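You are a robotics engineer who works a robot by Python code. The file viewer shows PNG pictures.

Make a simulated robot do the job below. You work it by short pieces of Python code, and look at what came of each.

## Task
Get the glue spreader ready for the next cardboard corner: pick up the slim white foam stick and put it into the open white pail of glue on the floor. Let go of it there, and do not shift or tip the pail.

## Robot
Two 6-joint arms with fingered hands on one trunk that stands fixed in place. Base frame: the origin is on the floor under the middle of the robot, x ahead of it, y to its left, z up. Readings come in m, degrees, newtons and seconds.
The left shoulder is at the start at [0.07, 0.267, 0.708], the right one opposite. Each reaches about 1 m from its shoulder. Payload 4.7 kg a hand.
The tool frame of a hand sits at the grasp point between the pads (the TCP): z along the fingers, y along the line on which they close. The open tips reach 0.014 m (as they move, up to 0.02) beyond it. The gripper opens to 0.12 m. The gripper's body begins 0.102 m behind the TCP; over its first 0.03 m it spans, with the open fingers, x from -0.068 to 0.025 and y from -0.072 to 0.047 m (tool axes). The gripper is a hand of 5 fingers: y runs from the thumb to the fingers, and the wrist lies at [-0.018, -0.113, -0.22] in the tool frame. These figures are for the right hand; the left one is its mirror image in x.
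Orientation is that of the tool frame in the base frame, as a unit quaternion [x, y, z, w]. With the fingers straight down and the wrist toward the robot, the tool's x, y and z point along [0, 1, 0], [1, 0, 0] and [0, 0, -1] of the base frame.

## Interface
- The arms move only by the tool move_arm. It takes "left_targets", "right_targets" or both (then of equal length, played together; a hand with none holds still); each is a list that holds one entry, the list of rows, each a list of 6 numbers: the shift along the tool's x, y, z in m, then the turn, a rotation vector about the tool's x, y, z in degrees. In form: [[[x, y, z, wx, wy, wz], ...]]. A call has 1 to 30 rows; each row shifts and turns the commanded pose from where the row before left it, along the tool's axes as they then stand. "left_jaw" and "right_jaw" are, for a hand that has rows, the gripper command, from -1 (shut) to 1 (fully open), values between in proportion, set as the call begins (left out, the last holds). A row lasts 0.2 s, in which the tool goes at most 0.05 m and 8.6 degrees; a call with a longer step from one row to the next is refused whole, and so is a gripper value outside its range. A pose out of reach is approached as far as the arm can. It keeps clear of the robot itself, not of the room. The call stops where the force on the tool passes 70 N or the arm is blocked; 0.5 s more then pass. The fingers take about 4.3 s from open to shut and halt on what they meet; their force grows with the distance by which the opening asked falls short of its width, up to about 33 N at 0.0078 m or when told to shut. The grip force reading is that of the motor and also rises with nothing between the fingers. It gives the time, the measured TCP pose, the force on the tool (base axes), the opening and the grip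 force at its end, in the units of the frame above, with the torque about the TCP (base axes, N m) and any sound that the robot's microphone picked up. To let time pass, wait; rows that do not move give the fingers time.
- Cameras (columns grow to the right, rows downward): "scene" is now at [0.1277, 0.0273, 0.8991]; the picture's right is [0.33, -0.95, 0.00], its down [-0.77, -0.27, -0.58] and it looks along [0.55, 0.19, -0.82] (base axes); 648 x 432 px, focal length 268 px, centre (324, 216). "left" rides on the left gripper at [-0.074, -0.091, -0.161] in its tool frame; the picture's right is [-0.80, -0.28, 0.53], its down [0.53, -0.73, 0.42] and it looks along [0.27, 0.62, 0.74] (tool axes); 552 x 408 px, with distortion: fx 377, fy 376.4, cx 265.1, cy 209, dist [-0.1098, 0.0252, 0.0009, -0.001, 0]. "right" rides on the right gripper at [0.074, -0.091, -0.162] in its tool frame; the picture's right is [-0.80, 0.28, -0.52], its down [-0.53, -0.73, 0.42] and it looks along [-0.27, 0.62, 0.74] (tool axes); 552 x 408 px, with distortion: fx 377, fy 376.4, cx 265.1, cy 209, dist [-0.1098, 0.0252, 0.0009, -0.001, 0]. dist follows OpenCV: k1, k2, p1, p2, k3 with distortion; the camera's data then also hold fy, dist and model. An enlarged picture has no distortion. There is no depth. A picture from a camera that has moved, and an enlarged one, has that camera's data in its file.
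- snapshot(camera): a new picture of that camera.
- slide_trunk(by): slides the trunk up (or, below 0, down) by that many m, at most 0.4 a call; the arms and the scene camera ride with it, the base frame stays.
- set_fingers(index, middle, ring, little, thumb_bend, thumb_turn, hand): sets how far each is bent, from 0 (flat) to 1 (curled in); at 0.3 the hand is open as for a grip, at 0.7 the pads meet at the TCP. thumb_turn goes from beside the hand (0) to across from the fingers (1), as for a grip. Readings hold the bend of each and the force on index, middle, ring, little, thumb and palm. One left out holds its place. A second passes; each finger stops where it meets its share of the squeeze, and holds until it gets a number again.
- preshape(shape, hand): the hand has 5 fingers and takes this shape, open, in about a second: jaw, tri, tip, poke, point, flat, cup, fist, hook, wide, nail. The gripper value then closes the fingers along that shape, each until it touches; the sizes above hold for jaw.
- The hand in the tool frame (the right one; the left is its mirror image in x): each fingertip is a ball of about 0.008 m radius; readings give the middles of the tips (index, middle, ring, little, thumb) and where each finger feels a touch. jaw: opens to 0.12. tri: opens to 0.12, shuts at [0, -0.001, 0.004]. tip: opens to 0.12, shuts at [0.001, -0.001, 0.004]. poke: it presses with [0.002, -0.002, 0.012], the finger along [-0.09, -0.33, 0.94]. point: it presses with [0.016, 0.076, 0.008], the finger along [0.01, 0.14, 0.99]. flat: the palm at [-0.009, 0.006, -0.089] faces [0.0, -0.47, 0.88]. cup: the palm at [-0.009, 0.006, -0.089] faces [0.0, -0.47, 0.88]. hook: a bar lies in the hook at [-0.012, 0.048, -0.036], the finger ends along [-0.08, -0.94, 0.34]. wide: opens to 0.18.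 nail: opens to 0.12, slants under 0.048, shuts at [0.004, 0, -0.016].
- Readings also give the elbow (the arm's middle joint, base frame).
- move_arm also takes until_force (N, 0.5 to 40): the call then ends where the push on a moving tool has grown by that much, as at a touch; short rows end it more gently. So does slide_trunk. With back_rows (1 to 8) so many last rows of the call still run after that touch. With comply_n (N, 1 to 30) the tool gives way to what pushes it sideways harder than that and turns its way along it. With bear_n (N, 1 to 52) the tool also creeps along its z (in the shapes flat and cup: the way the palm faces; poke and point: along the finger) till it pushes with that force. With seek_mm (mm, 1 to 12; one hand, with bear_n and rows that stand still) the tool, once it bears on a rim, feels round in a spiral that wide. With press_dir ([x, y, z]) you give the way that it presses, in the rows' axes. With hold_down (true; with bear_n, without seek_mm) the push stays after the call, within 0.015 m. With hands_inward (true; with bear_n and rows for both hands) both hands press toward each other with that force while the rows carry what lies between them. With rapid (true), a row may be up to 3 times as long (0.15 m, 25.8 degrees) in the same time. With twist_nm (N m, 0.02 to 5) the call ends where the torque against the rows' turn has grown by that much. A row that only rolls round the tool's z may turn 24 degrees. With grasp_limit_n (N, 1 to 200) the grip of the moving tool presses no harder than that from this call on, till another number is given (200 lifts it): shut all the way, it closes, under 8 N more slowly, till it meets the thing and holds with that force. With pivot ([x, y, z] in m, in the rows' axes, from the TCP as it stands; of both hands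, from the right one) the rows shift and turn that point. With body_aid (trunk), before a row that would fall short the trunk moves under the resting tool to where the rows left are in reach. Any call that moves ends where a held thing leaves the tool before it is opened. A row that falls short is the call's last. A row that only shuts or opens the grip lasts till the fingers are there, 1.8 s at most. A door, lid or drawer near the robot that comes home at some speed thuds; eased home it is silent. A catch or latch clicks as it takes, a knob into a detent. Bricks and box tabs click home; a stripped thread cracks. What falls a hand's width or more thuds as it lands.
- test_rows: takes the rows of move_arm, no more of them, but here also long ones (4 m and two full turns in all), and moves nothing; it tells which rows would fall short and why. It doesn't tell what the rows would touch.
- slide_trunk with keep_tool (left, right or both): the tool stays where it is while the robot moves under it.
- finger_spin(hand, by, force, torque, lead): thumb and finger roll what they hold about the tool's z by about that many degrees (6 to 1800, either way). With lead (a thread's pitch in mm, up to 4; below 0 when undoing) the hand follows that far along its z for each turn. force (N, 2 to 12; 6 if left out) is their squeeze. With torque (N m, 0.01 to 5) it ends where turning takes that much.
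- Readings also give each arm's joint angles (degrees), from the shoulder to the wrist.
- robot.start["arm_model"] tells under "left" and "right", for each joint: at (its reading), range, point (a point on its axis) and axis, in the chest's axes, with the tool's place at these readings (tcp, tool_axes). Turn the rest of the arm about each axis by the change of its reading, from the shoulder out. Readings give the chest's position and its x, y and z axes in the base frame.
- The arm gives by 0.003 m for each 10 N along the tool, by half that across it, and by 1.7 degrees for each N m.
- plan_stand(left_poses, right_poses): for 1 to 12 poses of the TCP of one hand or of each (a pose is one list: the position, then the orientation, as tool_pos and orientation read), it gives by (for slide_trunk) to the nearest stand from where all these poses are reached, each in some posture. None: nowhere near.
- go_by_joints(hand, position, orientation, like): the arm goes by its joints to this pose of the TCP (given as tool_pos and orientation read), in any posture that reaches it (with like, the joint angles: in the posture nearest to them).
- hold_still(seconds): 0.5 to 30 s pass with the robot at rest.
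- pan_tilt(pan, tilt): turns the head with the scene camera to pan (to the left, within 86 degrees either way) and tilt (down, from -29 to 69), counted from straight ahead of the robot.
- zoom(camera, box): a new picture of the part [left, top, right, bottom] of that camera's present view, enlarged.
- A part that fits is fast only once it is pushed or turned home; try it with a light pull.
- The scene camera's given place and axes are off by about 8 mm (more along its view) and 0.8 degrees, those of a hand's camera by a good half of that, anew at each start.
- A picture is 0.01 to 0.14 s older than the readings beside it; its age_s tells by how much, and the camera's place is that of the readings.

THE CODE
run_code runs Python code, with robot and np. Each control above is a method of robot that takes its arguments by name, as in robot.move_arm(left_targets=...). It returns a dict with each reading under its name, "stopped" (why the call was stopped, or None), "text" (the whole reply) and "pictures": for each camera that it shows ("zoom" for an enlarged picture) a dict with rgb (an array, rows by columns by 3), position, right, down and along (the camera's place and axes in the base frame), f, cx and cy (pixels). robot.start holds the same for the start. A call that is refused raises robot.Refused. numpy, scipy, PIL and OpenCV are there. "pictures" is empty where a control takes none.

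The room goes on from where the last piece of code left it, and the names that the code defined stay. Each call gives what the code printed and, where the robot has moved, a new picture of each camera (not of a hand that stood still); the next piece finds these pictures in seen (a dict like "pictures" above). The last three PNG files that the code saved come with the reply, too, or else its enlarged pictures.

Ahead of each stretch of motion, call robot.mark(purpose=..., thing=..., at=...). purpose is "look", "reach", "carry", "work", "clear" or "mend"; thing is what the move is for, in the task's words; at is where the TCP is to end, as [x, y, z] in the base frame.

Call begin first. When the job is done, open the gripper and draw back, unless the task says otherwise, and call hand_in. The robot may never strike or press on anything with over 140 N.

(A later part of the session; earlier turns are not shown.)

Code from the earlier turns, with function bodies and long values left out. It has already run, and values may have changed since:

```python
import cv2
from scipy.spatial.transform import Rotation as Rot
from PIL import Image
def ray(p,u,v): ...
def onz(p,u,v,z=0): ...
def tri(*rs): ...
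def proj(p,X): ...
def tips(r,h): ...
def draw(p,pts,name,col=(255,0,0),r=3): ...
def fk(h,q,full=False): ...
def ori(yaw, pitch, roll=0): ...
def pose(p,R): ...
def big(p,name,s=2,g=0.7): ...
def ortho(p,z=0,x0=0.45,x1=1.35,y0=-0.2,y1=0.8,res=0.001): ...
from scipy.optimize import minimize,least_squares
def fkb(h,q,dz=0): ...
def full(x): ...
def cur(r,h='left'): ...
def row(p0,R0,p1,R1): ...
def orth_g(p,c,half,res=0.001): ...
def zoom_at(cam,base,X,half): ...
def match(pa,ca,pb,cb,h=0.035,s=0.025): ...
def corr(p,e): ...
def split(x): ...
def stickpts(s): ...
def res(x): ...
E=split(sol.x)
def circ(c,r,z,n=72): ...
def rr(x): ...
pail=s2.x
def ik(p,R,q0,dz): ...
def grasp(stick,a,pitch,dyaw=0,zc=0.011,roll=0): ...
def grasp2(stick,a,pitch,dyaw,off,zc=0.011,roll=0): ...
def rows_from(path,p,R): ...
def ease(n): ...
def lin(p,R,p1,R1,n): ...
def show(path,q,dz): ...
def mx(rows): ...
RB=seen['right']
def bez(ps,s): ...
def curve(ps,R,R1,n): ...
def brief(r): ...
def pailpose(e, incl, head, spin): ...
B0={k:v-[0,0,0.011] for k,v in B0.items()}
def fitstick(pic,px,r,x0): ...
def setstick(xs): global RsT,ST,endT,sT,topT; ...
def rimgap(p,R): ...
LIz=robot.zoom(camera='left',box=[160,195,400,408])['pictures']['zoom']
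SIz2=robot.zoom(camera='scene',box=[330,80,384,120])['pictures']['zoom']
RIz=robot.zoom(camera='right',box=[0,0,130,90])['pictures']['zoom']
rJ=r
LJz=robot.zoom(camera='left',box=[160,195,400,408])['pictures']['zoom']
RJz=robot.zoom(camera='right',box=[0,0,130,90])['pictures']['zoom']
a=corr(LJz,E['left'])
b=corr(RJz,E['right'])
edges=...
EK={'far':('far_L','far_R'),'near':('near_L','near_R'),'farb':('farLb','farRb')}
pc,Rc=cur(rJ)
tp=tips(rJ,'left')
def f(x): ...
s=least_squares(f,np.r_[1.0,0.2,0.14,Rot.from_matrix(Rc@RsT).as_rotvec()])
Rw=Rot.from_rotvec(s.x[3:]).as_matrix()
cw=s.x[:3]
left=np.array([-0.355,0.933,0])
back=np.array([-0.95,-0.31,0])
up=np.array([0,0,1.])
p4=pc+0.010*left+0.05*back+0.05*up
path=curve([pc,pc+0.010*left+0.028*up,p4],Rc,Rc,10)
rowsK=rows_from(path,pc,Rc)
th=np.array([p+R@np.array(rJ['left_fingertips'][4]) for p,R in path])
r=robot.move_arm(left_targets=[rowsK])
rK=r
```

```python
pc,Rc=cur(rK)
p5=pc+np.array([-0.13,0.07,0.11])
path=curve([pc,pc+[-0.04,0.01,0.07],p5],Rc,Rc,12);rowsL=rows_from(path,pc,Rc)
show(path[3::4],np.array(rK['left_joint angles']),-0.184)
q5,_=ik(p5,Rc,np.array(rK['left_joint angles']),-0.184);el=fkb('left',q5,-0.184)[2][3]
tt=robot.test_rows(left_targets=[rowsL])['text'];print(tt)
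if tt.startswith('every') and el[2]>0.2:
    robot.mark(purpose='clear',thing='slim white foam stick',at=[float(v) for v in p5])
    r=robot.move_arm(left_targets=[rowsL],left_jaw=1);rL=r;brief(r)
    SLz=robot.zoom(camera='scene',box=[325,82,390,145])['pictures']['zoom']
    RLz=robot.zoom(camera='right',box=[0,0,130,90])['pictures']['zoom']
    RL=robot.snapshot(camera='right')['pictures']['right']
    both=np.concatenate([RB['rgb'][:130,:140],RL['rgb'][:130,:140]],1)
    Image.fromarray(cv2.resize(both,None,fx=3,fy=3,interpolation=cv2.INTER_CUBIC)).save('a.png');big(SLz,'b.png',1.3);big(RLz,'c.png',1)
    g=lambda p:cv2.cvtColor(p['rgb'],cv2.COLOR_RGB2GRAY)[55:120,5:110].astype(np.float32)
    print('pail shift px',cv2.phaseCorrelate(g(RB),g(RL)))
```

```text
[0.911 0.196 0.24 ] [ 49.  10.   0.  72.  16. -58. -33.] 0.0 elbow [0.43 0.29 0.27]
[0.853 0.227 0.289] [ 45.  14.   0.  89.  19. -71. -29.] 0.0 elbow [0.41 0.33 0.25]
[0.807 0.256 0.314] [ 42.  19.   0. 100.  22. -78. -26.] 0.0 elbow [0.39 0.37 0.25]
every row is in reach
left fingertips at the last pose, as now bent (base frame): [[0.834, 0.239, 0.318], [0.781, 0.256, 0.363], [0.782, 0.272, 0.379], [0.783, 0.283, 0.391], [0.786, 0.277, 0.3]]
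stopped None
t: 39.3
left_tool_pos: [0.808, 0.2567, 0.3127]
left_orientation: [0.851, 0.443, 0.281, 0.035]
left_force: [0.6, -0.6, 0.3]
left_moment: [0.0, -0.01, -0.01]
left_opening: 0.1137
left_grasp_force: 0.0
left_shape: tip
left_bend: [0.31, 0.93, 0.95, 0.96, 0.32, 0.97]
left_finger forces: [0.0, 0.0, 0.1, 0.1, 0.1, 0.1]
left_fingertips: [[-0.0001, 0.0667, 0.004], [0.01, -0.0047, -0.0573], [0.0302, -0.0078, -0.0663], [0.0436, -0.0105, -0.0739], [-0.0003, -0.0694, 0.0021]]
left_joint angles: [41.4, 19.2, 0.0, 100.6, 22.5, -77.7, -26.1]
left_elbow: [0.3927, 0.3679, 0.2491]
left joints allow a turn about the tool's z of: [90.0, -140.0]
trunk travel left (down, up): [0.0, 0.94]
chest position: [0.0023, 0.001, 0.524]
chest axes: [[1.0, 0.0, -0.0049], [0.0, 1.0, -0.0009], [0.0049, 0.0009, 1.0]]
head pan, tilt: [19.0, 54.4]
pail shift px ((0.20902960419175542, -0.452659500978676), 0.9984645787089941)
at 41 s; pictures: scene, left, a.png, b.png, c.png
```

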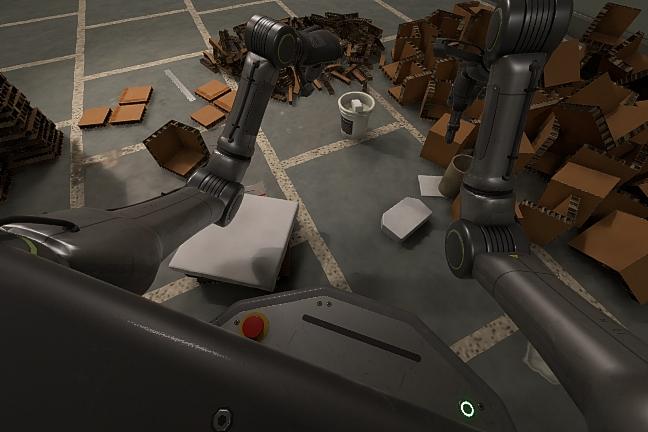

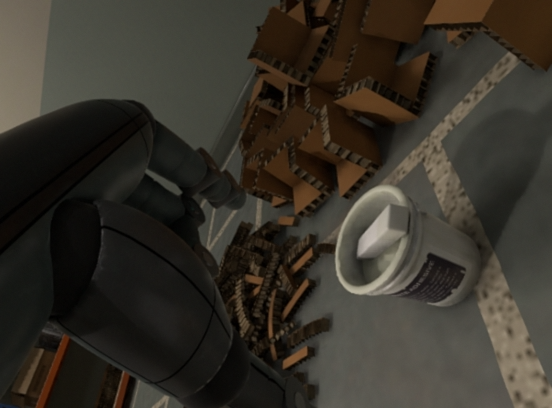

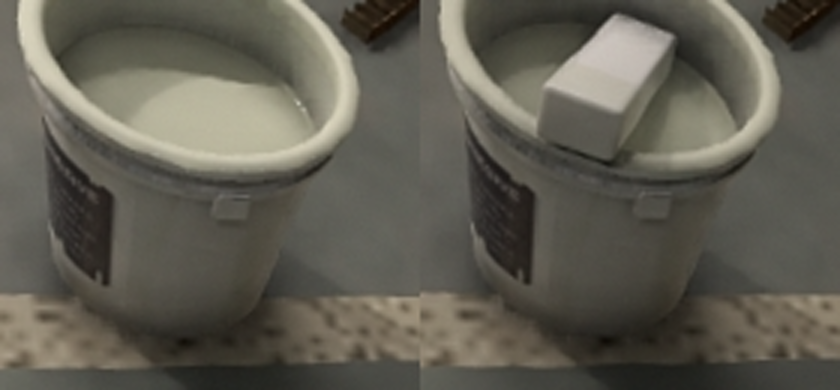

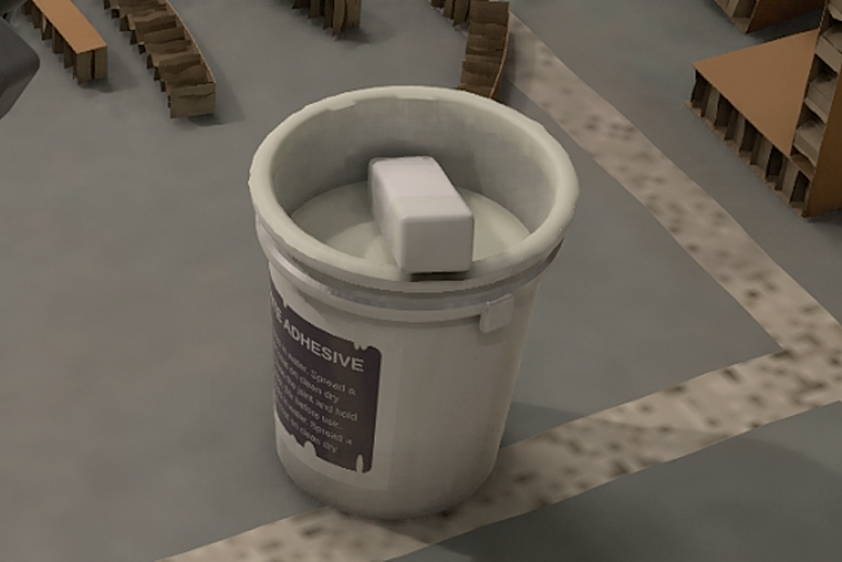

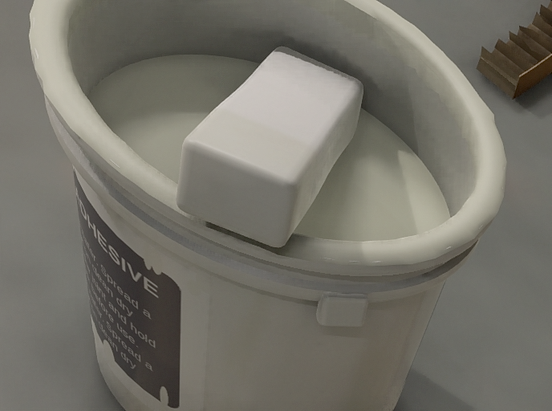

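```python
LLz=robot.zoom(camera='left',box=[320,175,490,315])['pictures']['zoom']
b=corr(RLz,E['right']);c=corr(SLz,E['scene'])
ob=[(b,{'far_L':(180,140),'near_L':(296,181),'nearLb':(285,250),'farLb':(175,208),'far_R':(277,45),'near_R':(364,81)}),
    (c,{k:(u/1.3,v/1.3) for k,(u,v) in {'far_L':(401,219),'near_L':(475,214),'nearLb':(471,270),'farLb':(402,274),'far_R':(370,157),'near_R':(431,155)}.items()})]
def f(x):
    R=Rot.from_rotvec(x[3:]).as_matrix();return np.concatenate([proj(p,x[:3]+R@B0[k])[0]-uv for p,d in ob for k,uv in d.items()])
s=least_squares(f,[1.0,0.2,0.125,0,0.35,0.3]);Rw=Rot.from_rotvec(s.x[3:]).as_matrix();cw=s.x[:3]
X=np.array([cw+Rw@v for v in B0.values()])
print('rms',np.sqrt(np.mean(s.fun**2)),'centre',cw,'slope',np.degrees(np.arcsin(-Rw[2,0])),'lowest',X[:,2].min(),'off axis',np.linalg.norm(cw[:2]-pail[:2]))
draw(corr(LLz,E['left']),X,'a.png')
```

```text
rms 3.0504805875702137 centre [0.9957 0.1974 0.1238] slope 23.654640309022827 lowest 0.08747504003719486 off axis 0.012213848476139091
at 43 s; pictures: a.png
```

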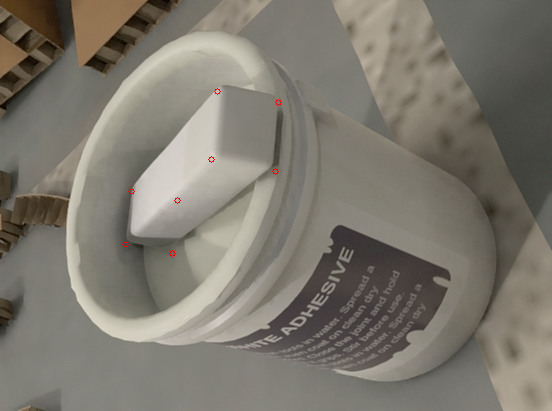

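Request:
hand_in()

```text
Handed in.
```

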